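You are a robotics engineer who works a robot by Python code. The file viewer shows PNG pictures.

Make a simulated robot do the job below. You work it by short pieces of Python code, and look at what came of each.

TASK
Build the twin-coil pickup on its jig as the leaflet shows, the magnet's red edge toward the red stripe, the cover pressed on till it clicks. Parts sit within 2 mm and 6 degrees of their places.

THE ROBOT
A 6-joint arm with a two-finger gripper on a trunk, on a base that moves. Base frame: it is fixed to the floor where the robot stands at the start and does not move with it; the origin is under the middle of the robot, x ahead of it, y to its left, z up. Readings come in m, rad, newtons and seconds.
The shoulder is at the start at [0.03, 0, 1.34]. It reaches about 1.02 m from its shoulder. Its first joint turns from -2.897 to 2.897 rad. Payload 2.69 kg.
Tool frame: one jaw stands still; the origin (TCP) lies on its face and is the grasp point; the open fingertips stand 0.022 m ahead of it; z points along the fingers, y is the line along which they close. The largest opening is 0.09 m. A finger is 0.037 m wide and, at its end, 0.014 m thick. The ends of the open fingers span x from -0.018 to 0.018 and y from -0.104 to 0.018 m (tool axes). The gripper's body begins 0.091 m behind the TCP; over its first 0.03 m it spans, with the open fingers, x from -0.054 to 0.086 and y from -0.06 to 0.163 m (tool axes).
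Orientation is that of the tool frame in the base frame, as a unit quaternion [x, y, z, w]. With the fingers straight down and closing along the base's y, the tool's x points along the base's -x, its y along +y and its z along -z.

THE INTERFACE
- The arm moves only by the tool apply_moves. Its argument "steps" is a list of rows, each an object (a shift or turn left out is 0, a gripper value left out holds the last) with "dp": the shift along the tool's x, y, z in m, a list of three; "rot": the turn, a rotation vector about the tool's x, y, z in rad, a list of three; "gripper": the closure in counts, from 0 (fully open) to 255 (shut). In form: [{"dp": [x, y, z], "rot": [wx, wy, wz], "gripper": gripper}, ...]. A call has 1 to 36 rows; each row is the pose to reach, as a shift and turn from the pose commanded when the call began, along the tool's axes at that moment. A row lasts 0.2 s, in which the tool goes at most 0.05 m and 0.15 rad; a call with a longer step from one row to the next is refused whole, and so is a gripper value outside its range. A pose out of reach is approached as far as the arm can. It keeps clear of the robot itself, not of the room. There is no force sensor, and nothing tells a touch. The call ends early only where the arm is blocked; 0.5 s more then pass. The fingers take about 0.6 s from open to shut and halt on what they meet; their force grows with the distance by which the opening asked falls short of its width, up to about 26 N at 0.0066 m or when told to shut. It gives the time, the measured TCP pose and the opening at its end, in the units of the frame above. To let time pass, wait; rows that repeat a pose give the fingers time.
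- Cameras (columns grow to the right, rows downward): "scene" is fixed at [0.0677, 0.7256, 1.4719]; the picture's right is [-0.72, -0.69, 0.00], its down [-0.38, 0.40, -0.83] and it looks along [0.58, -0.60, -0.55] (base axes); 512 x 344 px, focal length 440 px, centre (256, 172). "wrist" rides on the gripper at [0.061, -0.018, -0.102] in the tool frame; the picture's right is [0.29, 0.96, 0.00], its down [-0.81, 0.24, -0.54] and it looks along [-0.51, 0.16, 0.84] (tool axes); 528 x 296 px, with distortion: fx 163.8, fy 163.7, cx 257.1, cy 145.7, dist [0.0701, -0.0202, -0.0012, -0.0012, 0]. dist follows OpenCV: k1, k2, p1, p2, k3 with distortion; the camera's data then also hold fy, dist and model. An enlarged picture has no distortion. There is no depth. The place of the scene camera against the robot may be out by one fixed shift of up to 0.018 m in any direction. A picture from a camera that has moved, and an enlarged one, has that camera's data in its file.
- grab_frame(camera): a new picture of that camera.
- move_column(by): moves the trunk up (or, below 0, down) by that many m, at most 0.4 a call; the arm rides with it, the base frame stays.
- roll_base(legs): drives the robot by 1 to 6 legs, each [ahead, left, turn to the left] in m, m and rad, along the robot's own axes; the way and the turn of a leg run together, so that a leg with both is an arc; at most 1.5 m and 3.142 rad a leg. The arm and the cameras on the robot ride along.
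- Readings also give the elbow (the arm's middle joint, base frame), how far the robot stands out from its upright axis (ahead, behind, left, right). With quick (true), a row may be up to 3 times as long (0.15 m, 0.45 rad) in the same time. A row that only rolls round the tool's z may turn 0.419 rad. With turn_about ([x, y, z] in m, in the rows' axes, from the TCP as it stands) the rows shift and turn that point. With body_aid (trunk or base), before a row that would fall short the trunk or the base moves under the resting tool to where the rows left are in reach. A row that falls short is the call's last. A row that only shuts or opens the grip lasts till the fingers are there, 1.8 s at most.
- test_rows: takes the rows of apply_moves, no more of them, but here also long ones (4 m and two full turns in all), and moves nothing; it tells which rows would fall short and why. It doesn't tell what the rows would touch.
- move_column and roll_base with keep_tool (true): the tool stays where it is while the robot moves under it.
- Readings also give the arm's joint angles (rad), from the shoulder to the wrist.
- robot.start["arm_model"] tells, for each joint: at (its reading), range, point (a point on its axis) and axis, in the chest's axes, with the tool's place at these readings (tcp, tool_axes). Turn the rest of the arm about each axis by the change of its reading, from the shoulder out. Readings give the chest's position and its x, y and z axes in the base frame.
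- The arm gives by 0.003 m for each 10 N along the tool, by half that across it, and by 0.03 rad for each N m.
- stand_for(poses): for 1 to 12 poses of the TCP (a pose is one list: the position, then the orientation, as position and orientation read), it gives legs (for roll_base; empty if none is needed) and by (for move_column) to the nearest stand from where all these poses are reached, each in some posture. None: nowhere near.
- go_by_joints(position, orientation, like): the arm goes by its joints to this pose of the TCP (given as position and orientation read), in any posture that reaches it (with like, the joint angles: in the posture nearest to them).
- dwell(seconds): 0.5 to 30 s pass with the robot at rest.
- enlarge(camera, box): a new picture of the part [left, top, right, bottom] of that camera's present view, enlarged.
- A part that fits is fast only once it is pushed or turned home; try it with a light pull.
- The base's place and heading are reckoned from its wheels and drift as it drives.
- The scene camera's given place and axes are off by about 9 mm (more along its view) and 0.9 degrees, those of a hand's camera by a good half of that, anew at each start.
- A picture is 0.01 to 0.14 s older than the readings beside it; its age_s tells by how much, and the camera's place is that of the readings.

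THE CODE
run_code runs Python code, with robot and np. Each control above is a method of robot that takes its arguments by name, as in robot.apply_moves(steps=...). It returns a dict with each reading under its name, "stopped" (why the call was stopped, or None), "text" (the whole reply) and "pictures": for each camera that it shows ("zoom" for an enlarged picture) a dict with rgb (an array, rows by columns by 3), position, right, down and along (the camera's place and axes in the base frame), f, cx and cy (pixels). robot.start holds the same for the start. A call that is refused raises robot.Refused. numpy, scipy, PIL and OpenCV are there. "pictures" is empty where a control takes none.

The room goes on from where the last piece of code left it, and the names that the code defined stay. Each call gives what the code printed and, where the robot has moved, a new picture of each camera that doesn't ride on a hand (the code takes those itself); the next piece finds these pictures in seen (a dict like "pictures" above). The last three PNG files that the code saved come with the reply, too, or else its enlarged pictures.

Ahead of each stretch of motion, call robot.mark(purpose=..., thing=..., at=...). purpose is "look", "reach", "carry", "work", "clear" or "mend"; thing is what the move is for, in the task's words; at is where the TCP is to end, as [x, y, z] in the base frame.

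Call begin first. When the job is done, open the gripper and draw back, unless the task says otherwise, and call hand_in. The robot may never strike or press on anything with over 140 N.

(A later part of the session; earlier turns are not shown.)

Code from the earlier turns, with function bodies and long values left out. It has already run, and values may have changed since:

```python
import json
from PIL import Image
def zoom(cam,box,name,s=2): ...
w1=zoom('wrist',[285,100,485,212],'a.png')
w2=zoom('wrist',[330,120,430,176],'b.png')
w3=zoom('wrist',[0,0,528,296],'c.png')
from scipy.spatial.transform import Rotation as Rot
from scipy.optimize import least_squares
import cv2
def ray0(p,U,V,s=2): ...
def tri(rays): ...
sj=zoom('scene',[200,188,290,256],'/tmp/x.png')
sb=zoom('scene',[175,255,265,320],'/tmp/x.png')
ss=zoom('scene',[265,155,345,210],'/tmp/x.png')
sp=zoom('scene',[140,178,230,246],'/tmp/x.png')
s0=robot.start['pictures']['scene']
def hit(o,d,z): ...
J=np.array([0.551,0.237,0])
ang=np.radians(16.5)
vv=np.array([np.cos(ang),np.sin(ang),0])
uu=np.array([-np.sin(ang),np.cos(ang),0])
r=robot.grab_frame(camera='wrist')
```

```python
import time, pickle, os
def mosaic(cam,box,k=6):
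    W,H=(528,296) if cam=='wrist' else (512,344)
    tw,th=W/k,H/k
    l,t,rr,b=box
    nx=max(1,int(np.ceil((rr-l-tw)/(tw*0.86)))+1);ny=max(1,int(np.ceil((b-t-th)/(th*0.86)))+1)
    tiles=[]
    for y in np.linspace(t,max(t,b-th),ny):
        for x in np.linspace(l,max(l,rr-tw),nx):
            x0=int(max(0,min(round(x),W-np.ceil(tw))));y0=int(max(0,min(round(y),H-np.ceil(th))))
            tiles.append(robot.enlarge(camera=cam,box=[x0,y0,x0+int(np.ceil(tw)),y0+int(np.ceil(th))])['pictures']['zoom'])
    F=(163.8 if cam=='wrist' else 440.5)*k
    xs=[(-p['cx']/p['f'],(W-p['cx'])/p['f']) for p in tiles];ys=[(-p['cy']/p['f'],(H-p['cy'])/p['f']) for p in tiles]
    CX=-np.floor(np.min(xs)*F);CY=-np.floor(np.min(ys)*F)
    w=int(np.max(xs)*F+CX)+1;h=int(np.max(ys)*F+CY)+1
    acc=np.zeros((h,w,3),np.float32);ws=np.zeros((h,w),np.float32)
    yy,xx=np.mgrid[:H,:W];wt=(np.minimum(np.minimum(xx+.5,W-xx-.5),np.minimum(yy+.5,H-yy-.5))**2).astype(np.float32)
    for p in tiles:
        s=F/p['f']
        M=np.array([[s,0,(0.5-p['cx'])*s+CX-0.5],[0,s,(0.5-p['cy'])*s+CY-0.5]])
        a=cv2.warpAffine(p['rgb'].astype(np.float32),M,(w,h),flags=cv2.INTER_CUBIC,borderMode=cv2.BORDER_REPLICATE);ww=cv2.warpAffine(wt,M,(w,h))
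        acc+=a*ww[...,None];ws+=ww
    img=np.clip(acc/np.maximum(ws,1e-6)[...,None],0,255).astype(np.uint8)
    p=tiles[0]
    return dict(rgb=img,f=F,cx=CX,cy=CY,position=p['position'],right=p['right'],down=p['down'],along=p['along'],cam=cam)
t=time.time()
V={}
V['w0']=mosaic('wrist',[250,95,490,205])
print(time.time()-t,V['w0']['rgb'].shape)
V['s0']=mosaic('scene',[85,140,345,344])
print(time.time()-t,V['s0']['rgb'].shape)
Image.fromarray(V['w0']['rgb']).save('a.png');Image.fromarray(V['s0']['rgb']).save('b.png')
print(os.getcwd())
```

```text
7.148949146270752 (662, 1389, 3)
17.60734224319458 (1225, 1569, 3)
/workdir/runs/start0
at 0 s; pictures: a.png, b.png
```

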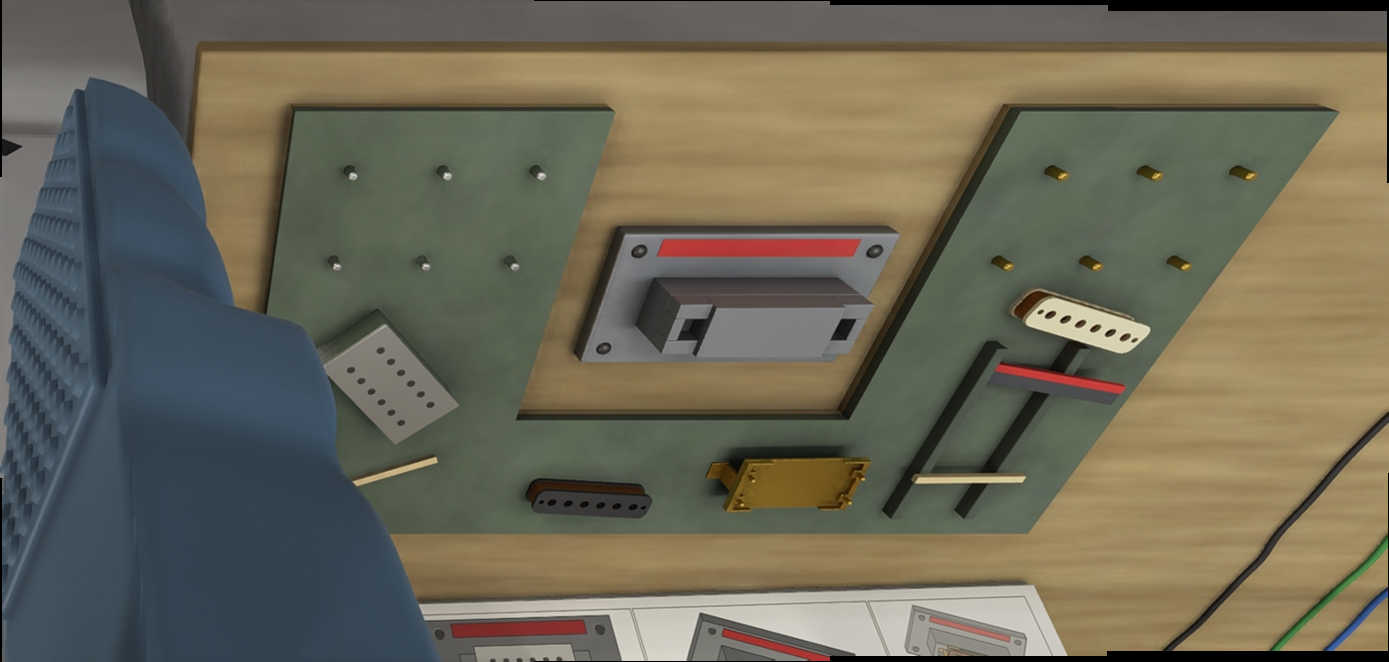

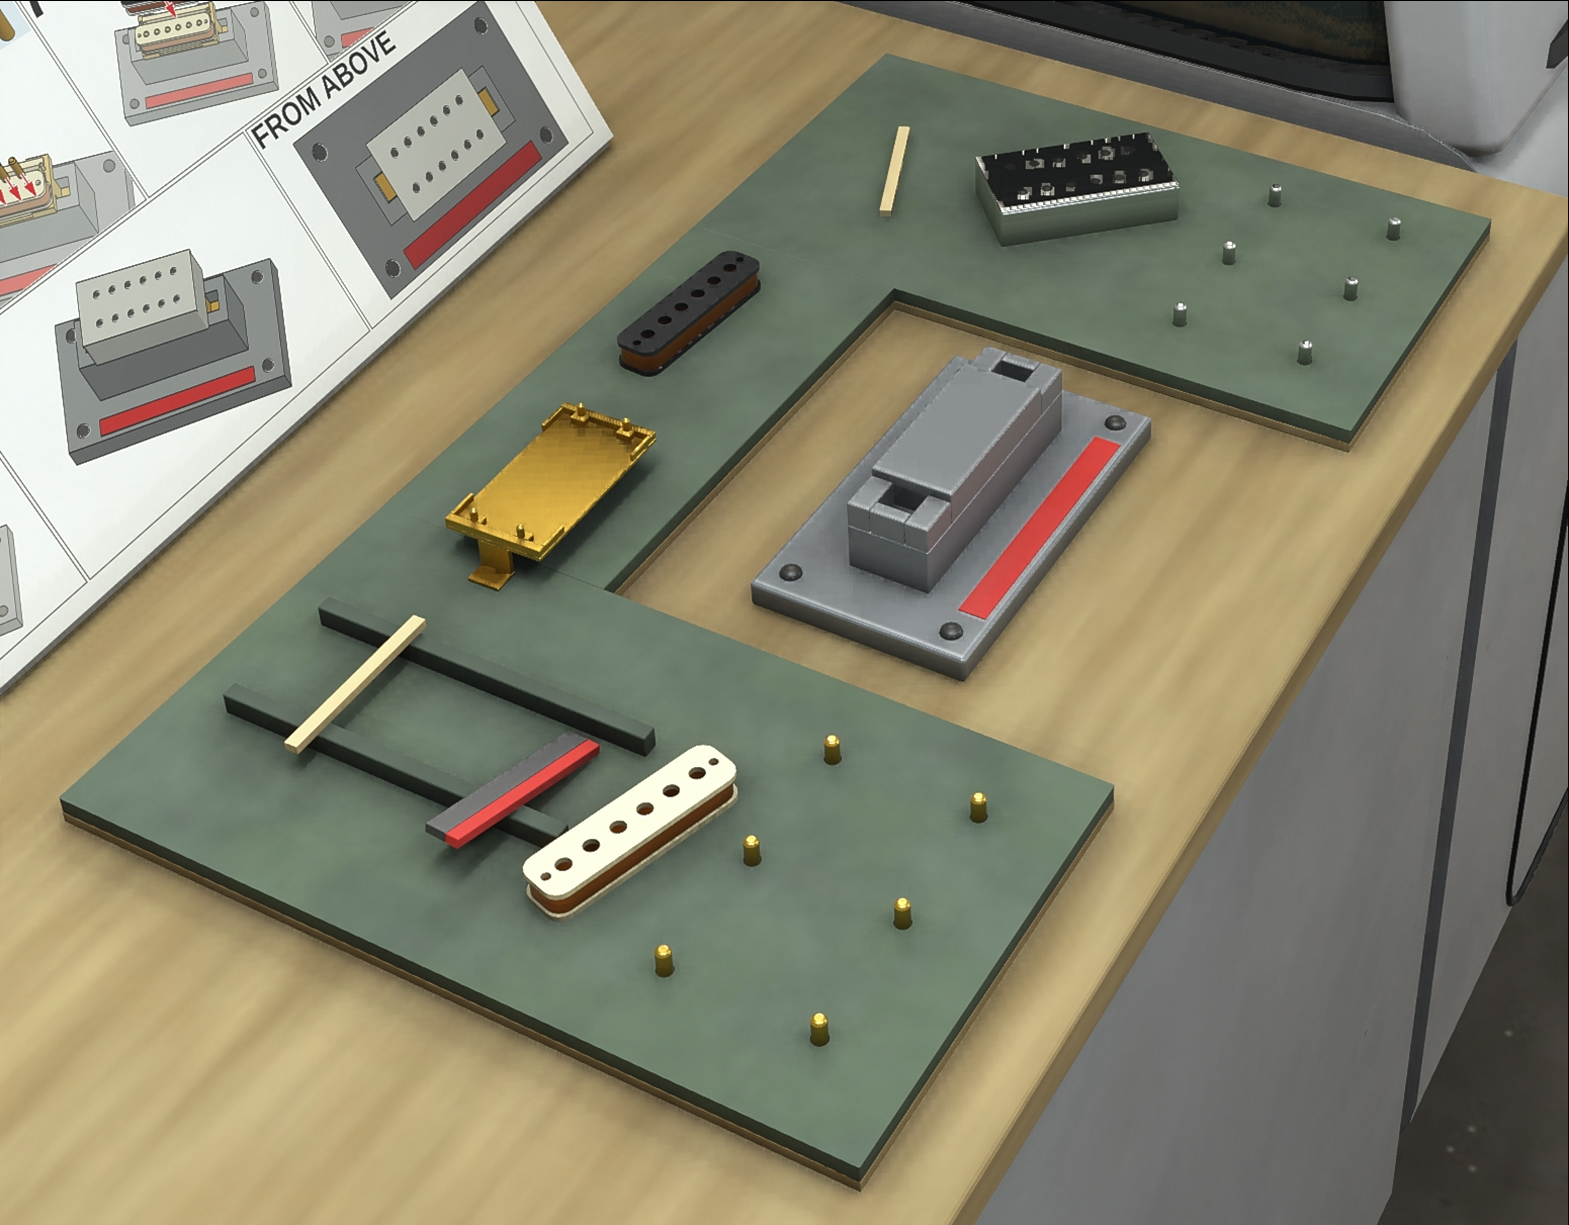

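```python
def Ryaw(deg,tilt=None):
    a=np.radians(deg)
    R=np.array([[-np.sin(a),np.cos(a),0],[np.cos(a),np.sin(a),0],[0,0,-1]]).T
    if tilt is not None: R=R@Rot.from_rotvec(np.radians(tilt)).as_matrix()
    return R
S={'p':np.array(robot.start['position']),'R':Rot.from_quat(robot.start['orientation']).as_matrix(),'g':0,'w':0.0901,'r':robot.start}
LOG=[]
def upd(r):
    S['p']=np.array(r['position']);S['R']=Rot.from_quat(r['orientation']).as_matrix();S['w']=r['gripper_width'];S['r']=r
def yawof(R): return np.degrees(np.arctan2(R[1,1],R[0,1]))%360
def rows_from(poses,p0,R0):
    return [dict(dp=[float(x) for x in R0.T@(p-p0)],rot=[float(x) for x in Rot.from_matrix(R0.T@R).as_rotvec()],**({} if g is None else {'gripper':int(round(g))})) for p,R,g in poses]
def bez(P,t):
    P=[np.array(p,float) for p in P]
    while len(P)>1: P=[(1-t)*a+t*b for a,b in zip(P[:-1],P[1:])]
    return P[0]
def path(ctrl,R1,g=None,vmax=0.04,wmax=0.13,nmin=2,p0=None,R0=None,g0=None,rs=(0,1),gs=(0,1)):
    p0=S['p'] if p0 is None else p0;R0=S['R'] if R0 is None else R0;g0=S['g'] if g0 is None else g0
    P=[p0]+list(ctrl)
    ts=np.linspace(0,1,400);pts=np.array([bez(P,t) for t in ts]);L=np.r_[0,np.cumsum(np.linalg.norm(np.diff(pts,axis=0),axis=1))]+ts*1e-9
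    rv=Rot.from_matrix(R0.T@R1).as_rotvec()
    for n in range(nmin,60):
        out=[];ok=True;pp,fp=p0,0
        for i in range(1,n+1):
            t=i/n;s=t-0.6*np.sin(2*np.pi*t)/(2*np.pi)
            p=np.array([np.interp(s*L[-1],L,pts[:,k]) for k in range(3)])
            f=np.clip((s-rs[0])/(rs[1]-rs[0]),0,1);fg=np.clip((s-gs[0])/(gs[1]-gs[0]),0,1)
            if np.linalg.norm(p-pp)>vmax or abs(f-fp)*np.linalg.norm(rv)>wmax: ok=False;break
            out.append((p,R0@Rot.from_rotvec(rv*f).as_matrix(),None if g is None else g0+(g-g0)*fg));pp,fp=p,f
        if ok: return out
def run(poses,ref=None):
    p0,R0=(S['p'],S['R']) if ref is None else ref
    r=robot.apply_moves(steps=rows_from(poses,p0,R0));upd(r)
    for p,R,g in poses:
        if g is not None: S['g']=int(round(g))
    S['tp'],S['tR']=poses[-1][0],poses[-1][1]
    e=S['p']-S['tp'];er=Rot.from_matrix(S['R']@S['tR'].T).as_rotvec()
    LOG.append((r['time'],S['tp'].copy(),S['p'].copy(),S['w']))
    print('t',r['time'],'rows',len(poses),'pos',S['p'],'yaw %.2f'%yawof(S['R']),'err mm',np.round(e*1e3,2),'deg',np.round(np.degrees(er),2),'w',S['w'],'g',S['g'],'stopped',r['stopped'])
    return r
def snap(name,box=(60,0,470,200),k=6,cam='wrist',show=None):
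    m=mosaic(cam,box,k);m['p']=S['p'].copy();m['R']=S['R'].copy();m['w']=S['w'];m['q']=S['r']['joint angles'];V[name]=m
    if show: Image.fromarray(m['rgb']).save(show)
    return m
V['w0'].update(p=S['p'].copy(),R=S['R'].copy(),w=S['w'])
def JP(u,v,z): return np.array([J[0],J[1],0])+u*uu+v*vv+np.array([0,0,z])
A=JP(-0.13,-0.06,1.09)
ps=path([JP(-0.24,-0.17,1.17),A],Ryaw(140),g=110)
print(len(ps),robot.test_rows(steps=rows_from(ps,S['p'],S['R']))['text'])
robot.mark(purpose='reach',thing='base plate',at=[0.635,0.333,0.915])
r=run(ps);print(r['text'])
Image.fromarray(robot.grab_frame(camera='wrist')['pictures']['wrist']['rgb']).resize((1056,592),Image.LANCZOS).save('a.png')
```

```text
12 every row is in reach
t 2.9 rows 12 pos [0.5305 0.0975 1.0901] yaw 140.05 err mm [0.11 2.19 0.1 ] deg [-0.1  -0.05  0.05] w 0.0508 g 110 stopped None
time: 2.9
position: [0.5305, 0.0975, 1.0901]
orientation: [-0.423, 0.906, -0.001, 0.0]
gripper_width: 0.0508
joint angles: [-0.194, 0.668, 0.0, 1.946, -0.007, 0.524, -0.674]
elbow: [0.3071, 0.0564, 1.6344]
joints allow a turn about the tool's z of: [3.665, -2.269]
trunk travel left (down, up): [-0.408, 0.132]
robot x, y, heading: [-0.0015, 0.0031, -0.002]
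stands out: [0.594, 0.27, 0.27, 0.27]
chest position: [0.0041, 0.0011, 1.3391]
chest axes: [[1.0, 0.0, -0.0032], [0.0, 1.0, -0.0006], [0.0032, 0.0006, 1.0]]
at 3 s; pictures: scene, a.png
```

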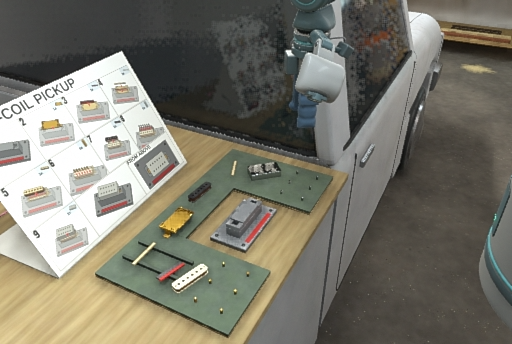

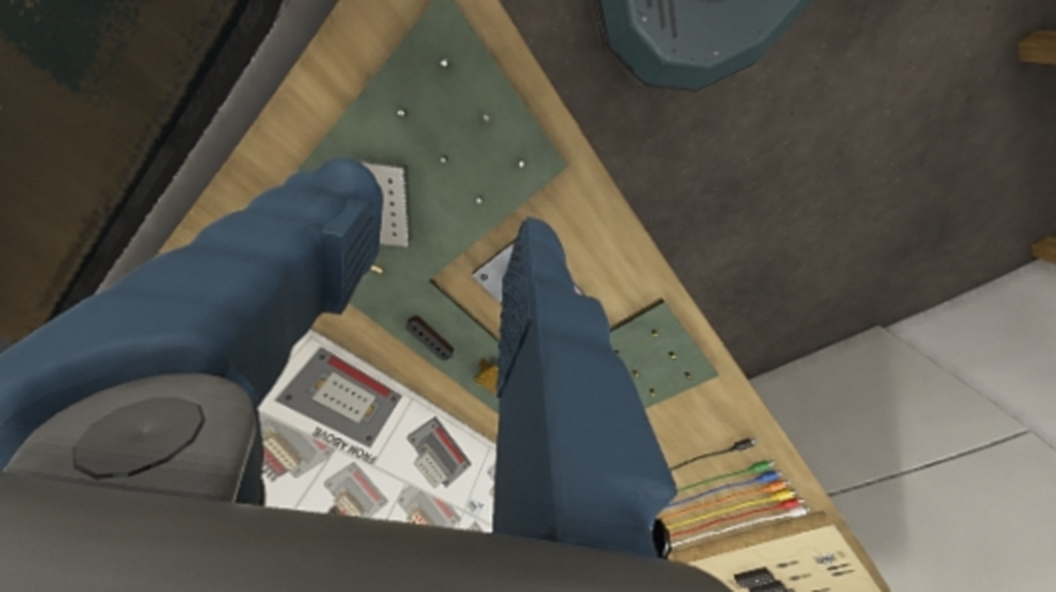

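```python
m=snap('w1',(130,0,400,215),show='a.png');print(m['rgb'].shape)
m=snap('s1',(270,0,370,140),cam='scene',show='b.png')
```

```text
(1260, 1594, 3)
at 3 s; pictures: a.png, b.png
```

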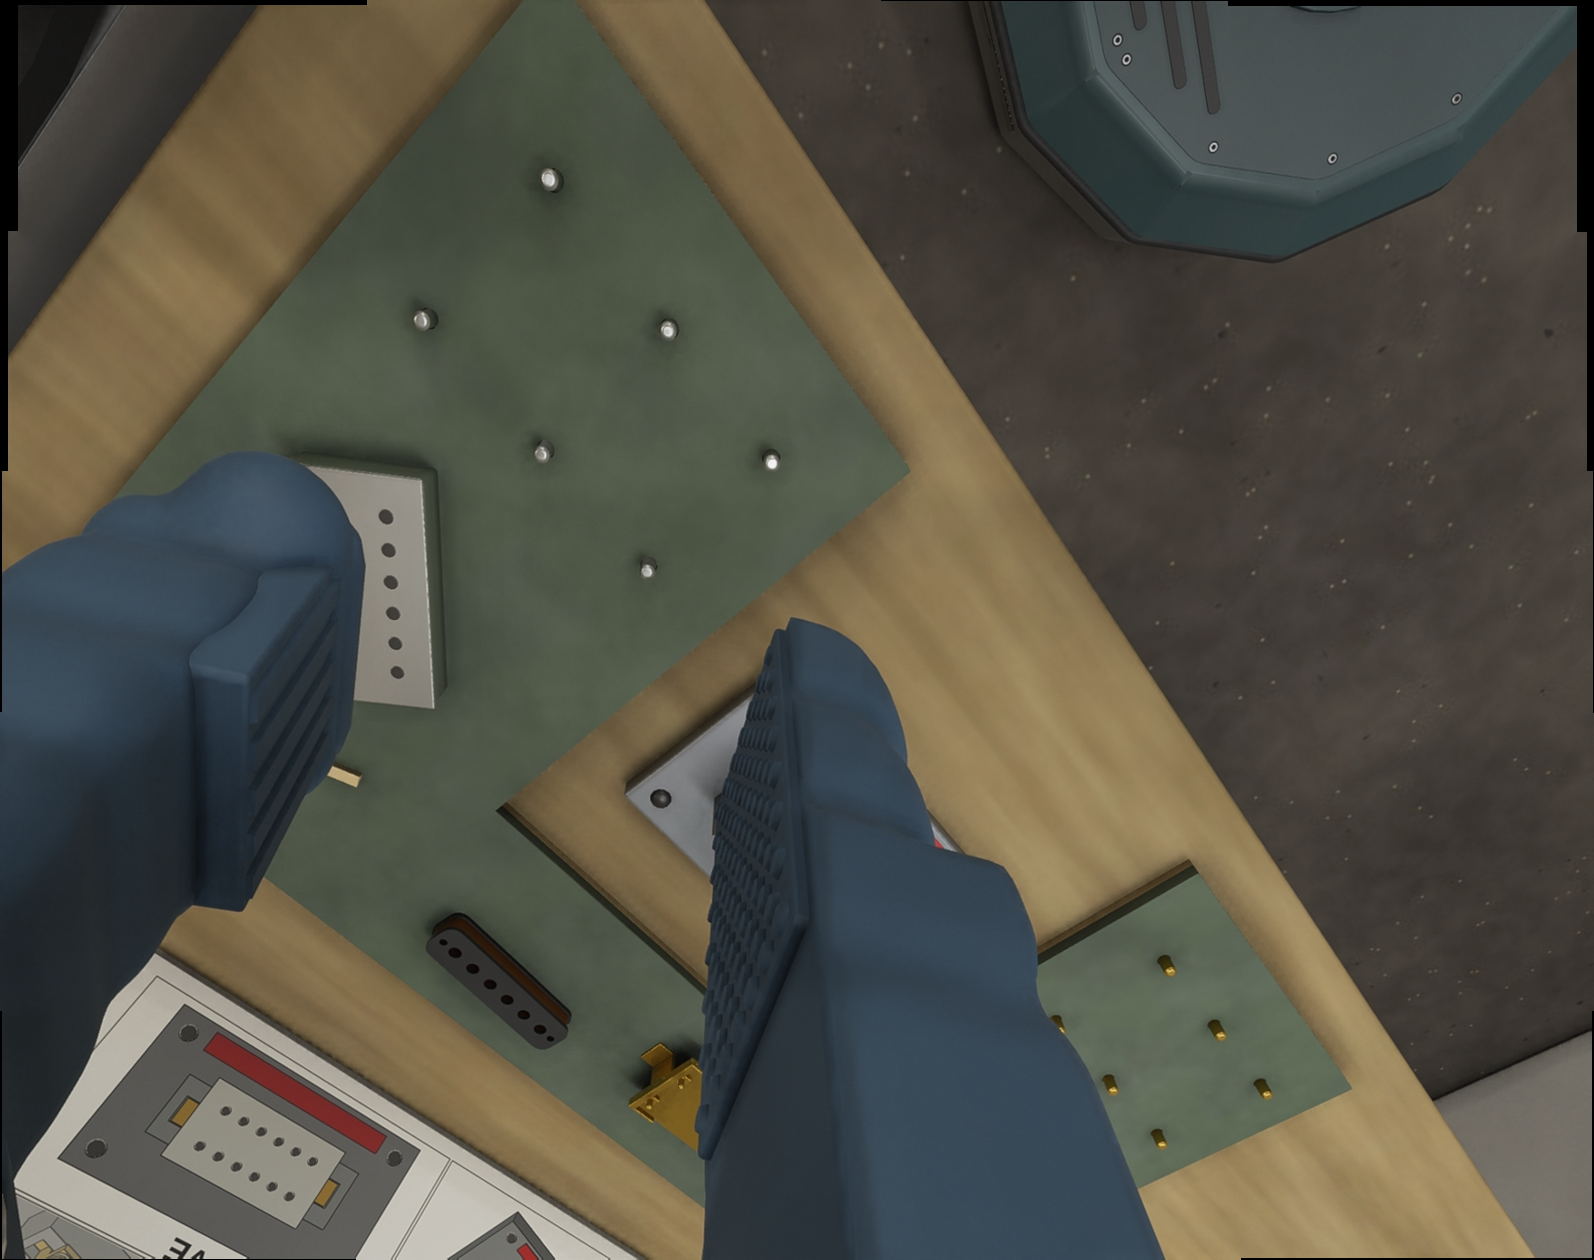

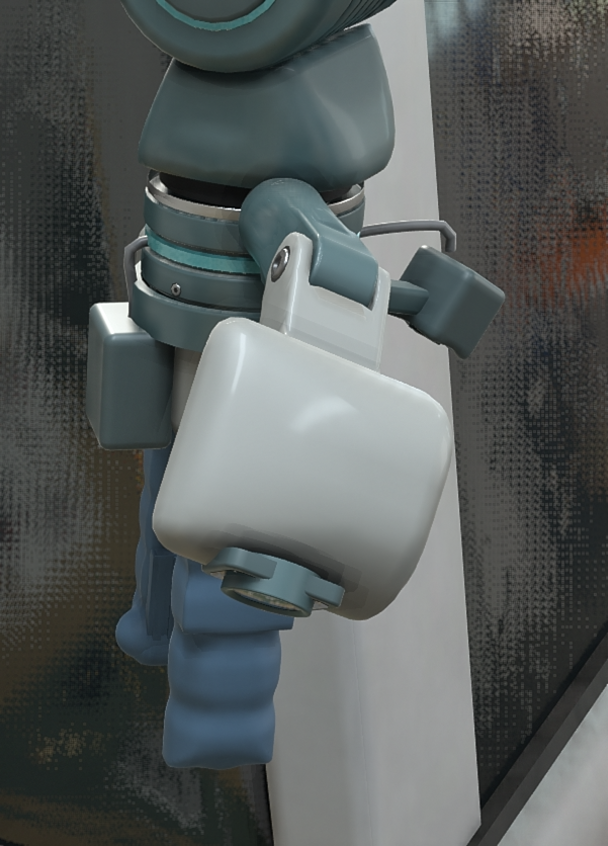

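```python
B=JP(0.03,0.045,1.0)
ps=path([B],Ryaw(182),g=125)
r=run(ps);print(r['joint angles'],r['chest position'])
m=snap('w2',(90,0,440,215),show='a.png');print(m['rgb'].shape)
m=snap('s2',(170,90,290,250),cam='scene',show='b.png')
```

```text
t 6.0 rows 9 pos [0.5847 0.2773 1.0019] yaw 182.11 err mm [-0.93 -1.25  1.9 ] deg [-0.    0.16  0.11] w 0.0455 g 125 stopped None
[-0.463, 1.007, 0.0, 1.51, 0.002, 0.623, -1.147] [0.0041, 0.0022, 1.3389]
(1261, 2038, 3)
at 6 s; pictures: scene, b.png
```

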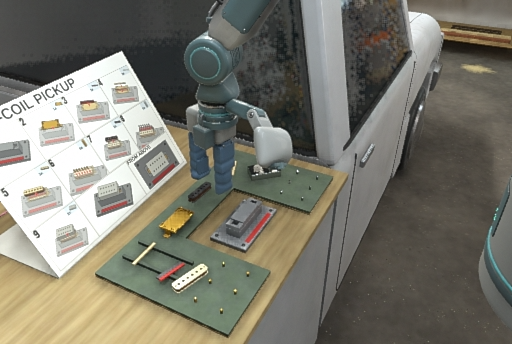

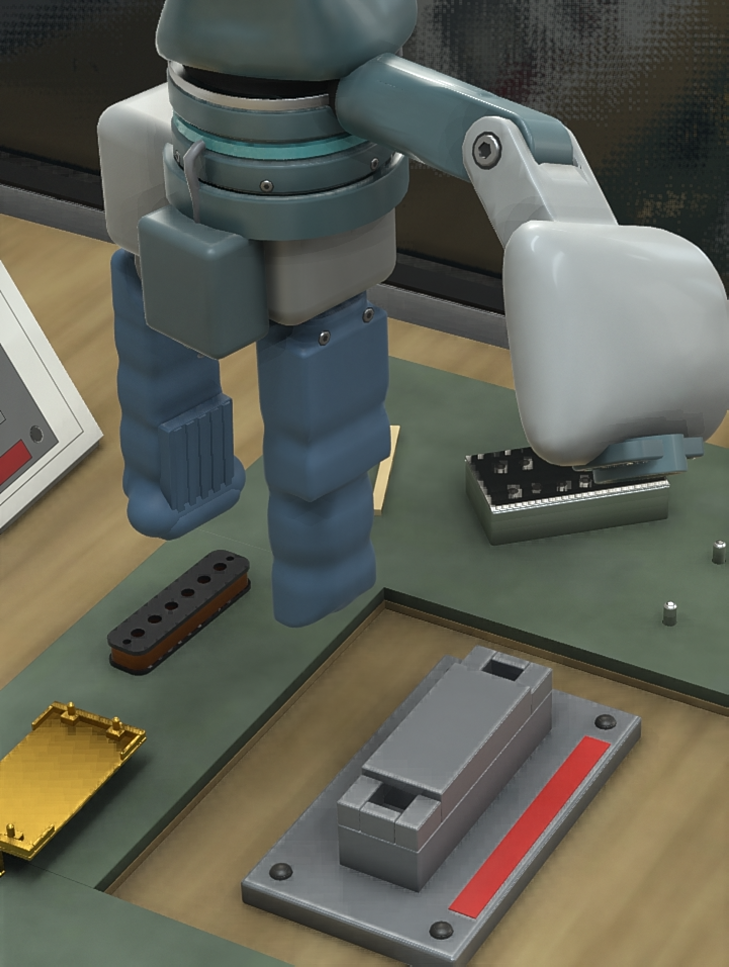

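View /workdir/runs/start0/a.png

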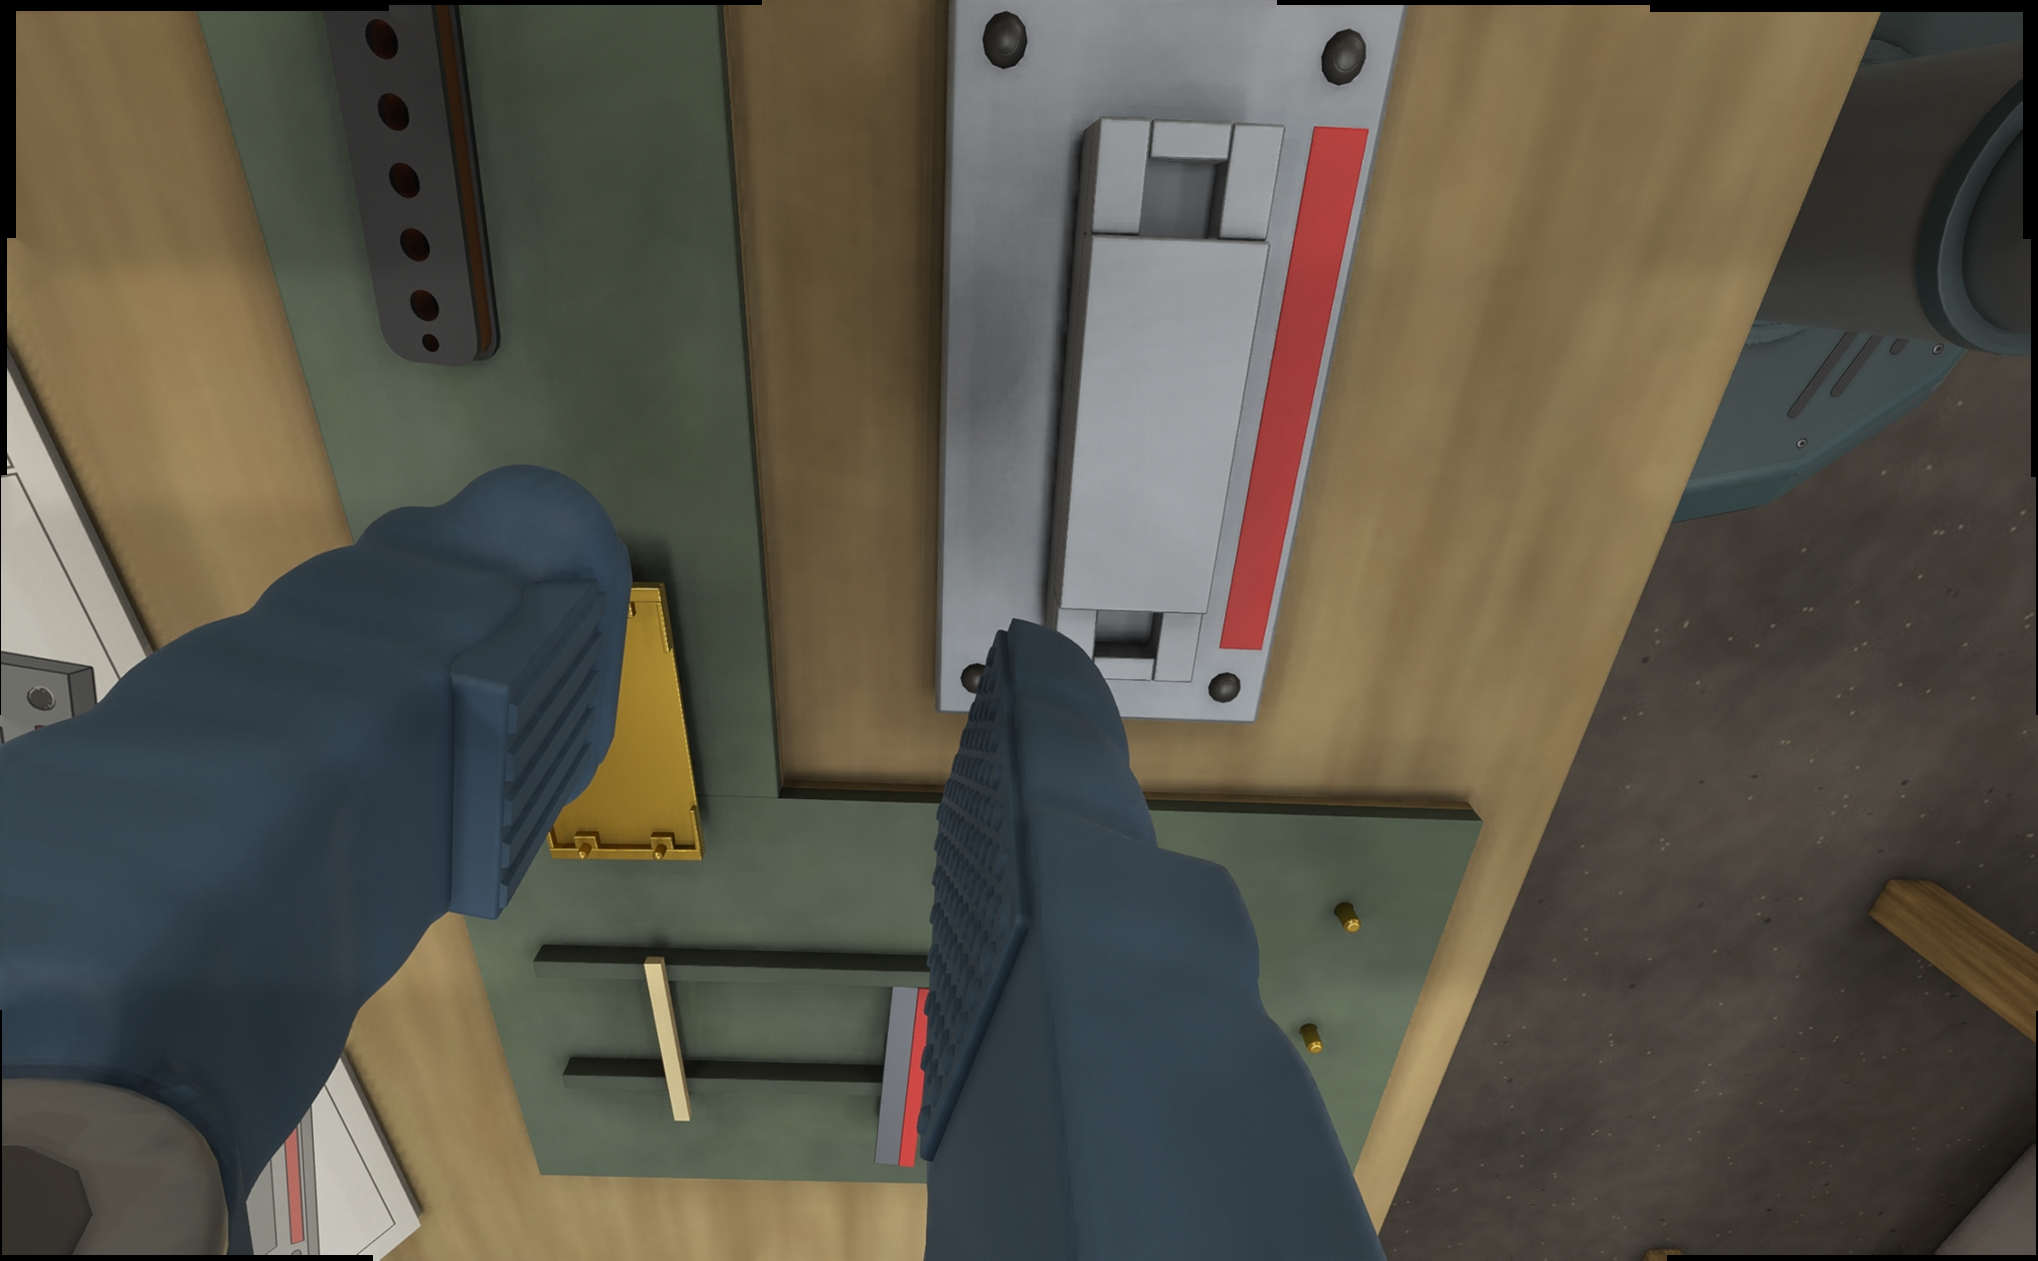

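```python
from PIL import ImageDraw
from scipy.ndimage import map_coordinates,gaussian_filter1d
def samp(img,pts):
    pts=np.asarray(pts,float)
    return np.stack([map_coordinates(img[...,c],[pts[...,1]-0.5,pts[...,0]-0.5],order=1,mode='nearest',output=float) for c in range(3)],-1)
def edgefit(img,a,b,w=3.5,t0=0.1,t1=0.9,n=30):
    a=np.array(a,float);b=np.array(b,float);d=(b-a)/np.linalg.norm(b-a);nn=np.array([-d[1],d[0]])
    ts=np.linspace(t0,t1,n);o=np.arange(-w-2,w+2.01,0.25)
    base=a+ts[:,None]*(b-a)
    pr=sum(samp(img,base[:,None]+o[None,:,None]*nn+k*d) for k in(-1,0,1))/3
    g=np.linalg.norm(gaussian_filter1d(pr,3,axis=1,order=1),axis=2);g[:,:8]=0;g[:,-8:]=0
    i=np.clip(g.argmax(1),1,len(o)-2);r=np.arange(n)
    den=g[r,i-1]-2*g[r,i]+g[r,i+1];off=o[i]+0.25*np.clip(0.5*(g[r,i-1]-g[r,i+1])/np.where(den==0,-1,den),-1,1)
    c=least_squares(lambda c:c[0]+c[1]*ts-off,[np.median(off),0],loss='cauchy',f_scale=0.3).x
    return a+c[0]*nn,b+(c[0]+c[1])*nn
def isect(l1,l2):
    h=lambda l:np.cross(np.r_[l[0],1],np.r_[l[1],1]);x=np.cross(h(l1),h(l2));return x[:2]/x[2]
def corner(img,c,n1,n2,L=70,w=3):
    c=np.array(c,float);ls=[]
    for q in(n1,n2):
        d=np.array(q)-c;l=np.linalg.norm(d);ls.append(edgefit(img,c,c+d/l*min(L,l),w=w,t0=0.15,t1=0.85))
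    return isect(*ls)
def blob(img,c,r,n=32,rmin=0.35):
    c=np.array(c,float)
    for it in range(3):
        an=np.linspace(0,2*np.pi,n,endpoint=False);D=np.c_[np.cos(an),np.sin(an)];o=np.arange(r*rmin,r*1.5+1,0.25)
        pr=samp(img,c+D[:,None]*o[None,:,None]).mean(2);g=gaussian_filter1d(pr,3,axis=1,order=1)
        P=c+D*o[g.argmax(1)][:,None]
        def f(x):
            d=P-x[:2];return (np.sqrt(np.abs(x[2]*d[:,0]**2+2*x[3]*d[:,0]*d[:,1]+x[4]*d[:,1]**2))-1)*r
        c=least_squares(f,[c[0],c[1],1/r**2,0,1/r**2],loss='cauchy',f_scale=0.3,x_scale=[1,1,1/r**2,1/r**2,1/r**2]).x[:2]
    return c
def sheet(items,name,h=20,s=4,cols=10,gain=1.0):
    n=len(items);T=2*h*s;im=Image.new('RGB',(T*min(cols,n),T*((n+cols-1)//cols)))
    for i,(v,lab,c) in enumerate(items):
        src=Image.fromarray(np.clip(V[v]['rgb']*gain,0,255).astype(np.uint8)) if gain!=1 else Image.fromarray(V[v]['rgb'])
        t=src.transform((T,T),Image.EXTENT,(c[0]-h,c[1]-h,c[0]+h,c[1]+h),Image.BICUBIC)
        d=ImageDraw.Draw(t);m=T//2
        for a in[(m-9,m,m-3,m),(m+3,m,m+9,m),(m,m-9,m,m-3),(m,m+3,m,m+9)]: d.line(a,fill=(0,255,255))
        d.text((2,2),v+' '+lab,fill=(255,255,0));im.paste(t,((i%cols)*T,(i//cols)*T))
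    im.save(name)
OBS={}
def addc(v,n,c,a,b,**k): OBS[(v,n)]=corner(V[v]['rgb'],c,a,b,**k)
def poly(v,d,closed=True,**k):
    for i,(n,c) in enumerate(d):
        if n: addc(v,n,c,d[i-1][1],d[(i+1)%len(d)][1],**k)
poly('s0',[('M1',(1490,219)),('M2',(1350,431)),('M3',(895,289)),('M4',(605,589)),('M5',(1113,786)),('M6',(861,1168)),('M7',(61,800)),('M8',(886,54))])
poly('w0',[('M1',(294,110)),('M2',(615,110)),('M3',(516,420)),('M4',(849,420)),('M5',(1017,112)),('M6',(1339,112)),('M7',(1029,534)),(None,(400,533)),(None,(268,312))],w=2)
poly('w1',[(None,(578,2)),('M2',(910,471)),('M3',(496,811)),(None,(700,990))],w=2)
poly('w1',[(None,(1040,966)),('M5',(1198,872)),('M6',(1352,1089)),(None,(1145,1187))],w=2)
poly('w2',[(None,(720,10)),('M4',(779,798)),('M5',(1482,820)),(None,(1355,1170))],w=2)
poly('w2',[(None,(466,920)),('M7',(540,1174)),(None,(922,1184))])
poly('s0',[('R1',(982,619)),('R2',(959,610)),('R4',(1095,437)),('R3',(1119,444))])
poly('w0',[('R1',(861,239)),('R2',(854,257)),('R4',(657,257)),('R3',(662,239))])
poly('w2',[('R1',(1261,650)),('R2',(1219,648)),('R4',(1314,127)),('R3',(1369,129))])
KK={'s0':[(636,343),(647,333),(664,320),(681,307),(698,293),(714,280),(730,268),(739,259)],'w0':[(645,508),(633,507),(616,506),(600,505),(584,504),(568,503),(553,502),(541,502)],
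'w1':[(550,1039),(540,1029),(524,1015),(507,1000),(490,985),(472,969),(455,953),(443,942)],'w2':[(430,343),(424,305),(414,244),(404,180),(393,111),(381,39)]}
for v,l in KK.items():
    r={'s0':6,'w0':4.5,'w1':6,'w2':16}[v]
    for i,c in enumerate(l): OBS[(v,'K%d'%i)]=blob(V[v]['rgb'],c,r*(0.58 if i in(0,7) else 1))
for v,l in {'s0':[(546,876),(563,864),(591,845),(618,827),(645,808),(671,790),(697,773),(714,761)],'w0':[(1136,340),(1126,337),(1111,333),(1096,329),(1081,324),(1066,320),(1051,315),(1040,312)]}.items():
    r={'s0':7.5,'w0':4.5}[v]
    for i,c in enumerate(l): OBS[(v,'C%d'%i)]=blob(V[v]['rgb'],c,r*(0.58 if i in(0,7) else 1))
poly('s0',[('L1',(416,270)),('L2',(404,250)),('L3',(531,140)),('L4',(542,158))])
poly('w0',[('L1',(585,622)),('L2',(587,634)),('L3',(450,639)),('L4',(453,623))],w=2)
poly('w1',[('L1',(386,1137)),('L2',(377,1154)),('L3',(204,1049)),('L4',(218,1032))])
sheet([(v,n,c) for (v,n),c in OBS.items()],'a.png',h=16,s=4,cols=12,gain=1.3)
```

```text
at 6 s; pictures: a.png
```

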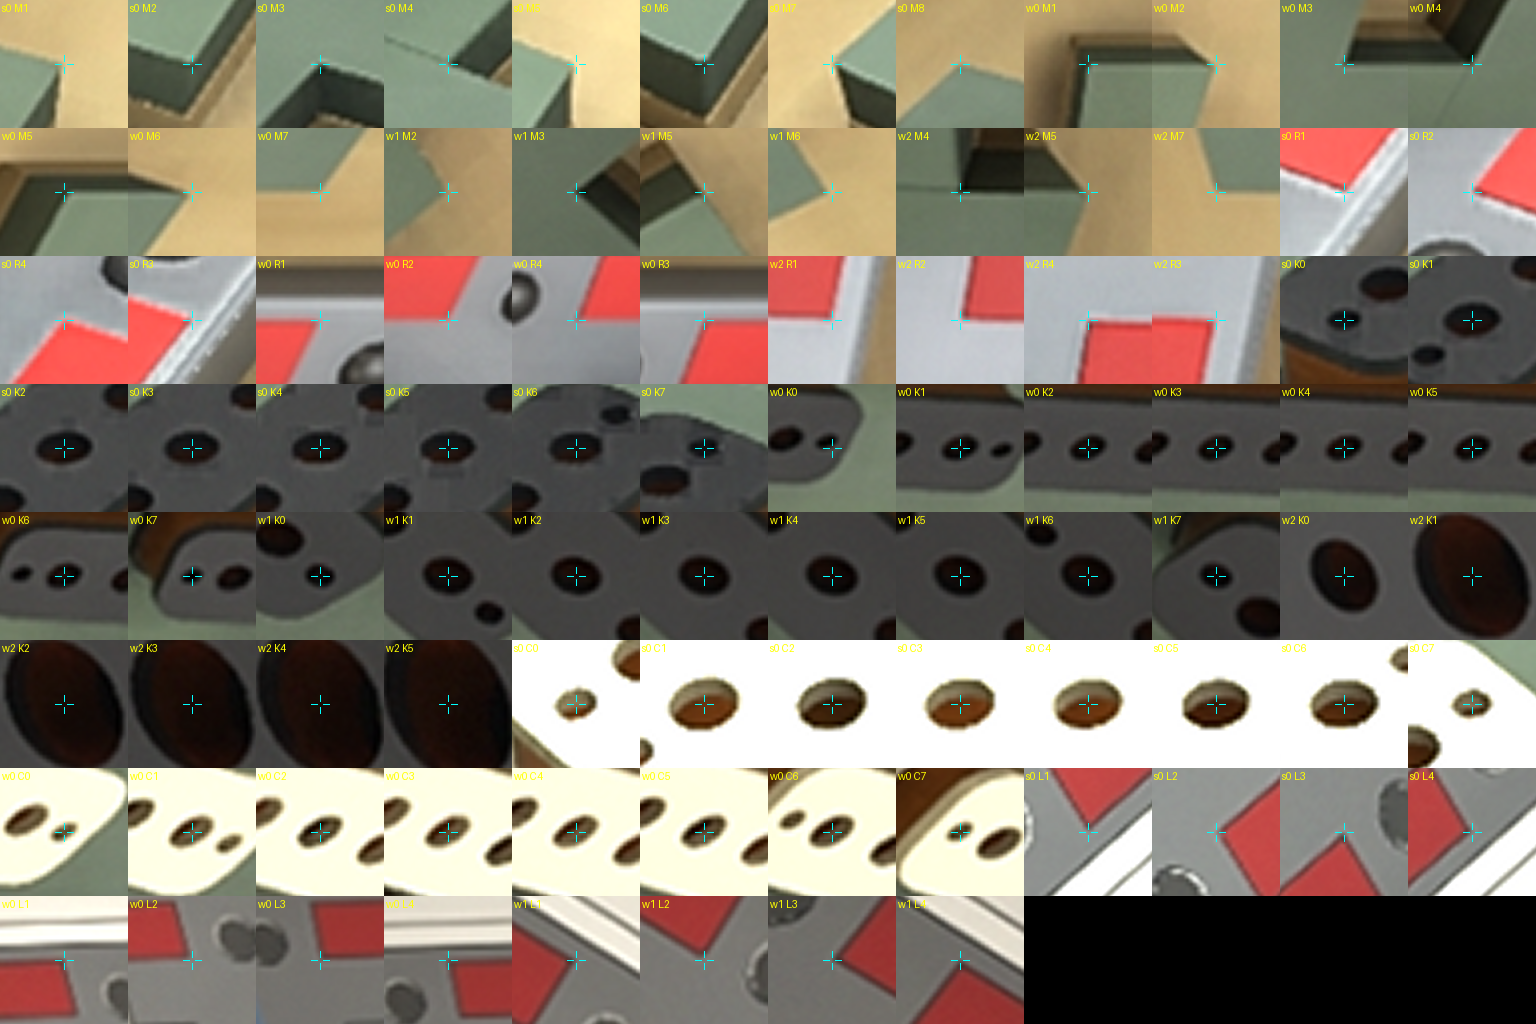

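```python
def given(m):
    R=np.array([m['right'],m['down'],m['along']]).T;U,_,Vt=np.linalg.svd(R);return np.array(m['position']),U@Vt
def comp(T,d):
    return T[0]+T[1]@d[:3],T[1]@Rot.from_rotvec(d[3:]).as_matrix()
CAL={'scene':np.zeros(6),'wrist':np.zeros(6)};DV={};LM={}
def cam(v):
    m=V[v];T=comp(given(m),CAL[m['cam']])
    return comp(T,DV[v]) if v in DV else T
def projT(T,m,X):
    Y=(np.asarray(X,float)-T[0])@T[1];return np.stack([m['cx']+m['f']*Y[...,0]/Y[...,2],m['cy']+m['f']*Y[...,1]/Y[...,2]],-1)
def proj(v,X): return projT(cam(v),V[v],X)
def ray(v,c):
    m=V[v];o,R=cam(v);d=R@np.array([(c[0]-m['cx'])/m['f'],(c[1]-m['cy'])/m['f'],1]);return o,d/np.linalg.norm(d)
def T3(**k):
    X,e=tri([ray(v,c) for v,c in k.items()]);return X,np.round(np.array(e)*1e3,2)
def BA(sp=0.0003,sr=0.001,px=0.5,verbose=True):
    from scipy.sparse import lil_matrix
    names=sorted({n for v,n in OBS if sum(1 for a,b in OBS if b==n)>1})
    obs=[(v,n,c) for (v,n),c in OBS.items() if n in names]
    wv=sorted({v for v,n,c in obs if V[v]['cam']=='wrist'})
    X0=np.array([LM[n] if n in LM else tri([ray(v,c) for v,a,c in obs if a==n])[0] for n in names])
    x0=np.r_[CAL['scene'],CAL['wrist'],np.concatenate([DV.get(v,np.zeros(6)) for v in wv]),X0.ravel()]
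    G={v:given(V[v]) for v,n,c in obs};byv={v:([names.index(n) for a,n,c in obs if a==v],np.array([c for a,n,c in obs if a==v])) for v in G}
    groups=[[i for i,n in enumerate(names) if n[0]==ch and n[1:].isdigit()] for ch in FLAT]
    def f(x,split=False):
        X=x[12+6*len(wv):].reshape(-1,3);res={}
        for v,(ii,cc) in byv.items():
            T=comp(G[v],x[:6]) if V[v]['cam']=='scene' else comp(comp(G[v],x[6:12]),x[12+6*wv.index(v):18+6*wv.index(v)])
            res[v]=projT(T,V[v],X[ii])-cc
        if split: return res
        r=np.concatenate([a.ravel() for a in res.values()])/px;r=np.sign(r)*np.sqrt(8*(np.sqrt(1+r*r/4)-1))
        pr=[x[:3]/0.012,x[3:6]/0.012,x[6:9]/0.004,x[9:12]/0.006,(x[12:12+6*len(wv)].reshape(-1,6)/np.r_[[sp]*3,[sr]*3]).ravel()]
        for g in groups:
            if len(g)>1: pr.append((X[g,2]-X[g,2].mean())/0.00005)
        return np.concatenate([r]+pr)
    s=least_squares(f,x0,x_scale=1e-3,method='lm');x=s.x
    CAL['scene'],CAL['wrist']=x[:6],x[6:12]
    for i,v in enumerate(wv): DV[v]=x[12+6*i:18+6*i]
    for n,X in zip(names,x[12+6*len(wv):].reshape(-1,3)): LM[n]=X
    if verbose:
        sd=np.sqrt(np.diag(np.linalg.inv(s.jac.T@s.jac)))
        fm=lambda d:(np.round(d[:3]*1e3,2),np.round(np.degrees(d[3:]),3))
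        print('cost',s.cost,'scene',*fm(x[:6]),'sd',*fm(sd[:6]));print('wrist',*fm(x[6:12]),'sd',*fm(sd[6:12]))
        for v,rr in f(x,True).items():
            e=np.linalg.norm(rr,axis=1);print(v,len(e),'rms %.2f'%np.sqrt((e**2).mean()),[(names[i],round(float(a),1)) for i,a in zip(byv[v][0],e) if a>1.5],*(fm(DV[v]) if v in DV else ()))
FLAT='MRKC'
BA()
for n in LM: print(n,LM[n])
```

```text
cost 16.29303279439004 scene [4.89 5.75 2.62] [-0.084 -0.123 -0.323] sd [2.3  3.31 2.9 ] [0.053 0.167 0.113]
wrist [2.72 2.26 0.88] [ 0.095 -0.057  0.234] sd [0.92 2.23 3.25] [0.051 0.112 0.166]
s0 31 rms 0.14 []
w0 31 rms 0.42 [('K0', 1.9)] [ 0.16  0.04 -0.13] [0.023 0.049 0.047]
w1 16 rms 0.14 [] [-0.32  0.05 -0.14] [-0.034 -0.082 -0.044]
w2 13 rms 0.14 [] [ 0.18 -0.07  0.27] [0.013 0.032 0.003]
C0 [0.5151 0.4462 0.8939]
C1 [0.5151 0.44   0.8939]
C2 [0.5151 0.4302 0.8939]
C3 [0.515  0.4204 0.8939]
C4 [0.515  0.4106 0.8939]
C5 [0.515  0.4008 0.8939]
C6 [0.515  0.391  0.8939]
C7 [0.5149 0.3847 0.8939]
K0 [0.6923 0.2698 0.8939]
K1 [0.6936 0.2636 0.8939]
K2 [0.6956 0.254  0.8939]
K3 [0.6977 0.2445 0.8939]
K4 [0.6997 0.2349 0.8939]
K5 [0.7018 0.2253 0.8939]
K6 [0.7038 0.2158 0.8939]
K7 [0.7052 0.2097 0.8939]
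L1 [0.7921 0.296  0.8896]
L2 [0.7963 0.2975 0.8975]
L3 [0.8246 0.216  0.8974]
L4 [0.8202 0.2146 0.8895]
M1 [ 0.5269 -0.0246  0.8829]
M2 [0.4844 0.1192 0.8829]
M3 [0.6616 0.1716 0.8829]
M4 [0.6078 0.3534 0.8829]
M5 [0.4307 0.301  0.8828]
M6 [0.3881 0.4448 0.8829]
M7 [0.6515 0.5225 0.8829]
R1 [0.5084 0.2774 0.8831]
R2 [0.5181 0.2802 0.8831]
R3 [0.5368 0.1814 0.8831]
R4 [0.5465 0.1842 0.8831]
at 6 s; pictures: none, as the robot has not moved
```

```python
def crop(v,box,name=None,s=3,lines=(),pts=(),gain=1.0,grid=50):
    l,t,r,b=[int(round(x)) for x in box];src=V[v]['rgb']
    if gain!=1: src=(255*np.clip(src/255*gain,0,1)**0.85).astype(np.uint8)
    im=Image.fromarray(src).transform((int((r-l)*s),int((b-t)*s)),Image.EXTENT,(l,t,r,b),Image.BICUBIC);d=ImageDraw.Draw(im)
    if grid:
        for x in range((l//grid+1)*grid,r,grid): d.line([((x-l)*s,0),((x-l)*s,8)],fill='yellow');d.text(((x-l)*s+2,8),str(x),fill='yellow')
        for y in range((t//grid+1)*grid,b,grid): d.line([(0,(y-t)*s),(8,(y-t)*s)],fill='yellow');d.text((10,(y-t)*s-5),str(y),fill='yellow')
    for L in lines:
        col='cyan'
        if isinstance(L,tuple): L,col=L
        q=(proj(v,L)-[l,t])*s-0.5;d.line([tuple(x) for x in q],fill=col)
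    for P in pts:
        x,y=(proj(v,P)-[l,t])*s-0.5;d.line([(x-4,y),(x+4,y)],fill='magenta');d.line([(x,y-4),(x,y+4)],fill='magenta')
    if name: im.save(name)
    return im
def side(ims,name):
    im=Image.new('RGB',(sum(i.width for i in ims),max(i.height for i in ims)));x=0
    for i in ims: im.paste(i,(x,0));x+=i.width
    im.save(name)
ang=np.arctan2(*(LM['M6']-LM['M1'])[[1,0]])-np.pi/2;vv=np.array([np.cos(ang),np.sin(ang),0]);uu=np.array([-np.sin(ang),np.cos(ang),0])
def toJ(X): 
    X=np.asarray(X)-np.array([J[0],J[1],0]);return np.stack([X@uu,X@vv,X[...,2]],-1)
poly('w2',[('Ja',(1092,236)),('Jb',(1268,242)),('Jc',(1206,613)),('Jd',(1061,607))],w=2.5)
poly('w0',[('Ja',(697,356)),('Jb',(715,307)),('Jc',(845,307)),('Jd',(823,356))],w=2)
P=[]
for n in['Ja','Jb','Jc','Jd']:
    X,e=T3(w2=OBS[('w2',n)],w0=OBS[('w0',n)]);P.append(X);print(n,X,e)
J=np.mean(P,0);print(J,np.degrees(ang));print(toJ(P)*1e3)
for n in['R1','R2','R3','R4','M1','M6','M3','M4']:print(n,toJ(LM[n])*1e3)
side([crop('w2',(1040,100,1300,700),s=1.6,lines=[np.array(P+P[:1])]),crop('s0',(830,330,1080,600),s=3.5,lines=[np.array(P+P[:1])])],'a.png')
side([crop('s0',(430,390,670,600),s=4,grid=20),crop('w2',(530,560,730,880),s=3,grid=20)],'b.png')
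side([crop('w0',(695,440,885,525),s=6,grid=20),crop('w1',(615,1030,715,1160),s=5,grid=20)],'c.png')
```

```text
Ja [0.5813 0.2134 0.9128] [0.03 0.03]
Jb [0.5532 0.205  0.9126] [0.09 0.09]
Jc [0.5349 0.2661 0.9126] [0.4 0.4]
Jd [0.5632 0.274  0.913 ] [0.05 0.05]
[0.5582 0.2396 0.9127] 16.470621751371624
[[-31.7484  14.7603 912.8185]
 [-31.7658 -14.552  912.6254]
 [ 32.0024 -14.8256 912.556 ]
 [ 31.5119  14.6173 912.9621]]
R1 [ 50.2816 -37.0085 883.0753]
R2 [ 50.238  -26.8898 883.0715]
R3 [-49.8187 -37.001  883.0655]
R4 [-49.8385 -26.8477 883.0679]
M1 [-244.5014 -104.8786  882.854 ]
M6 [ 244.9228 -104.8786  882.8626]
M3 [-94.5587  79.8719 882.8596]
M4 [ 94.9906  79.8387 882.8634]
at 6 s; pictures: a.png, b.png, c.png
```

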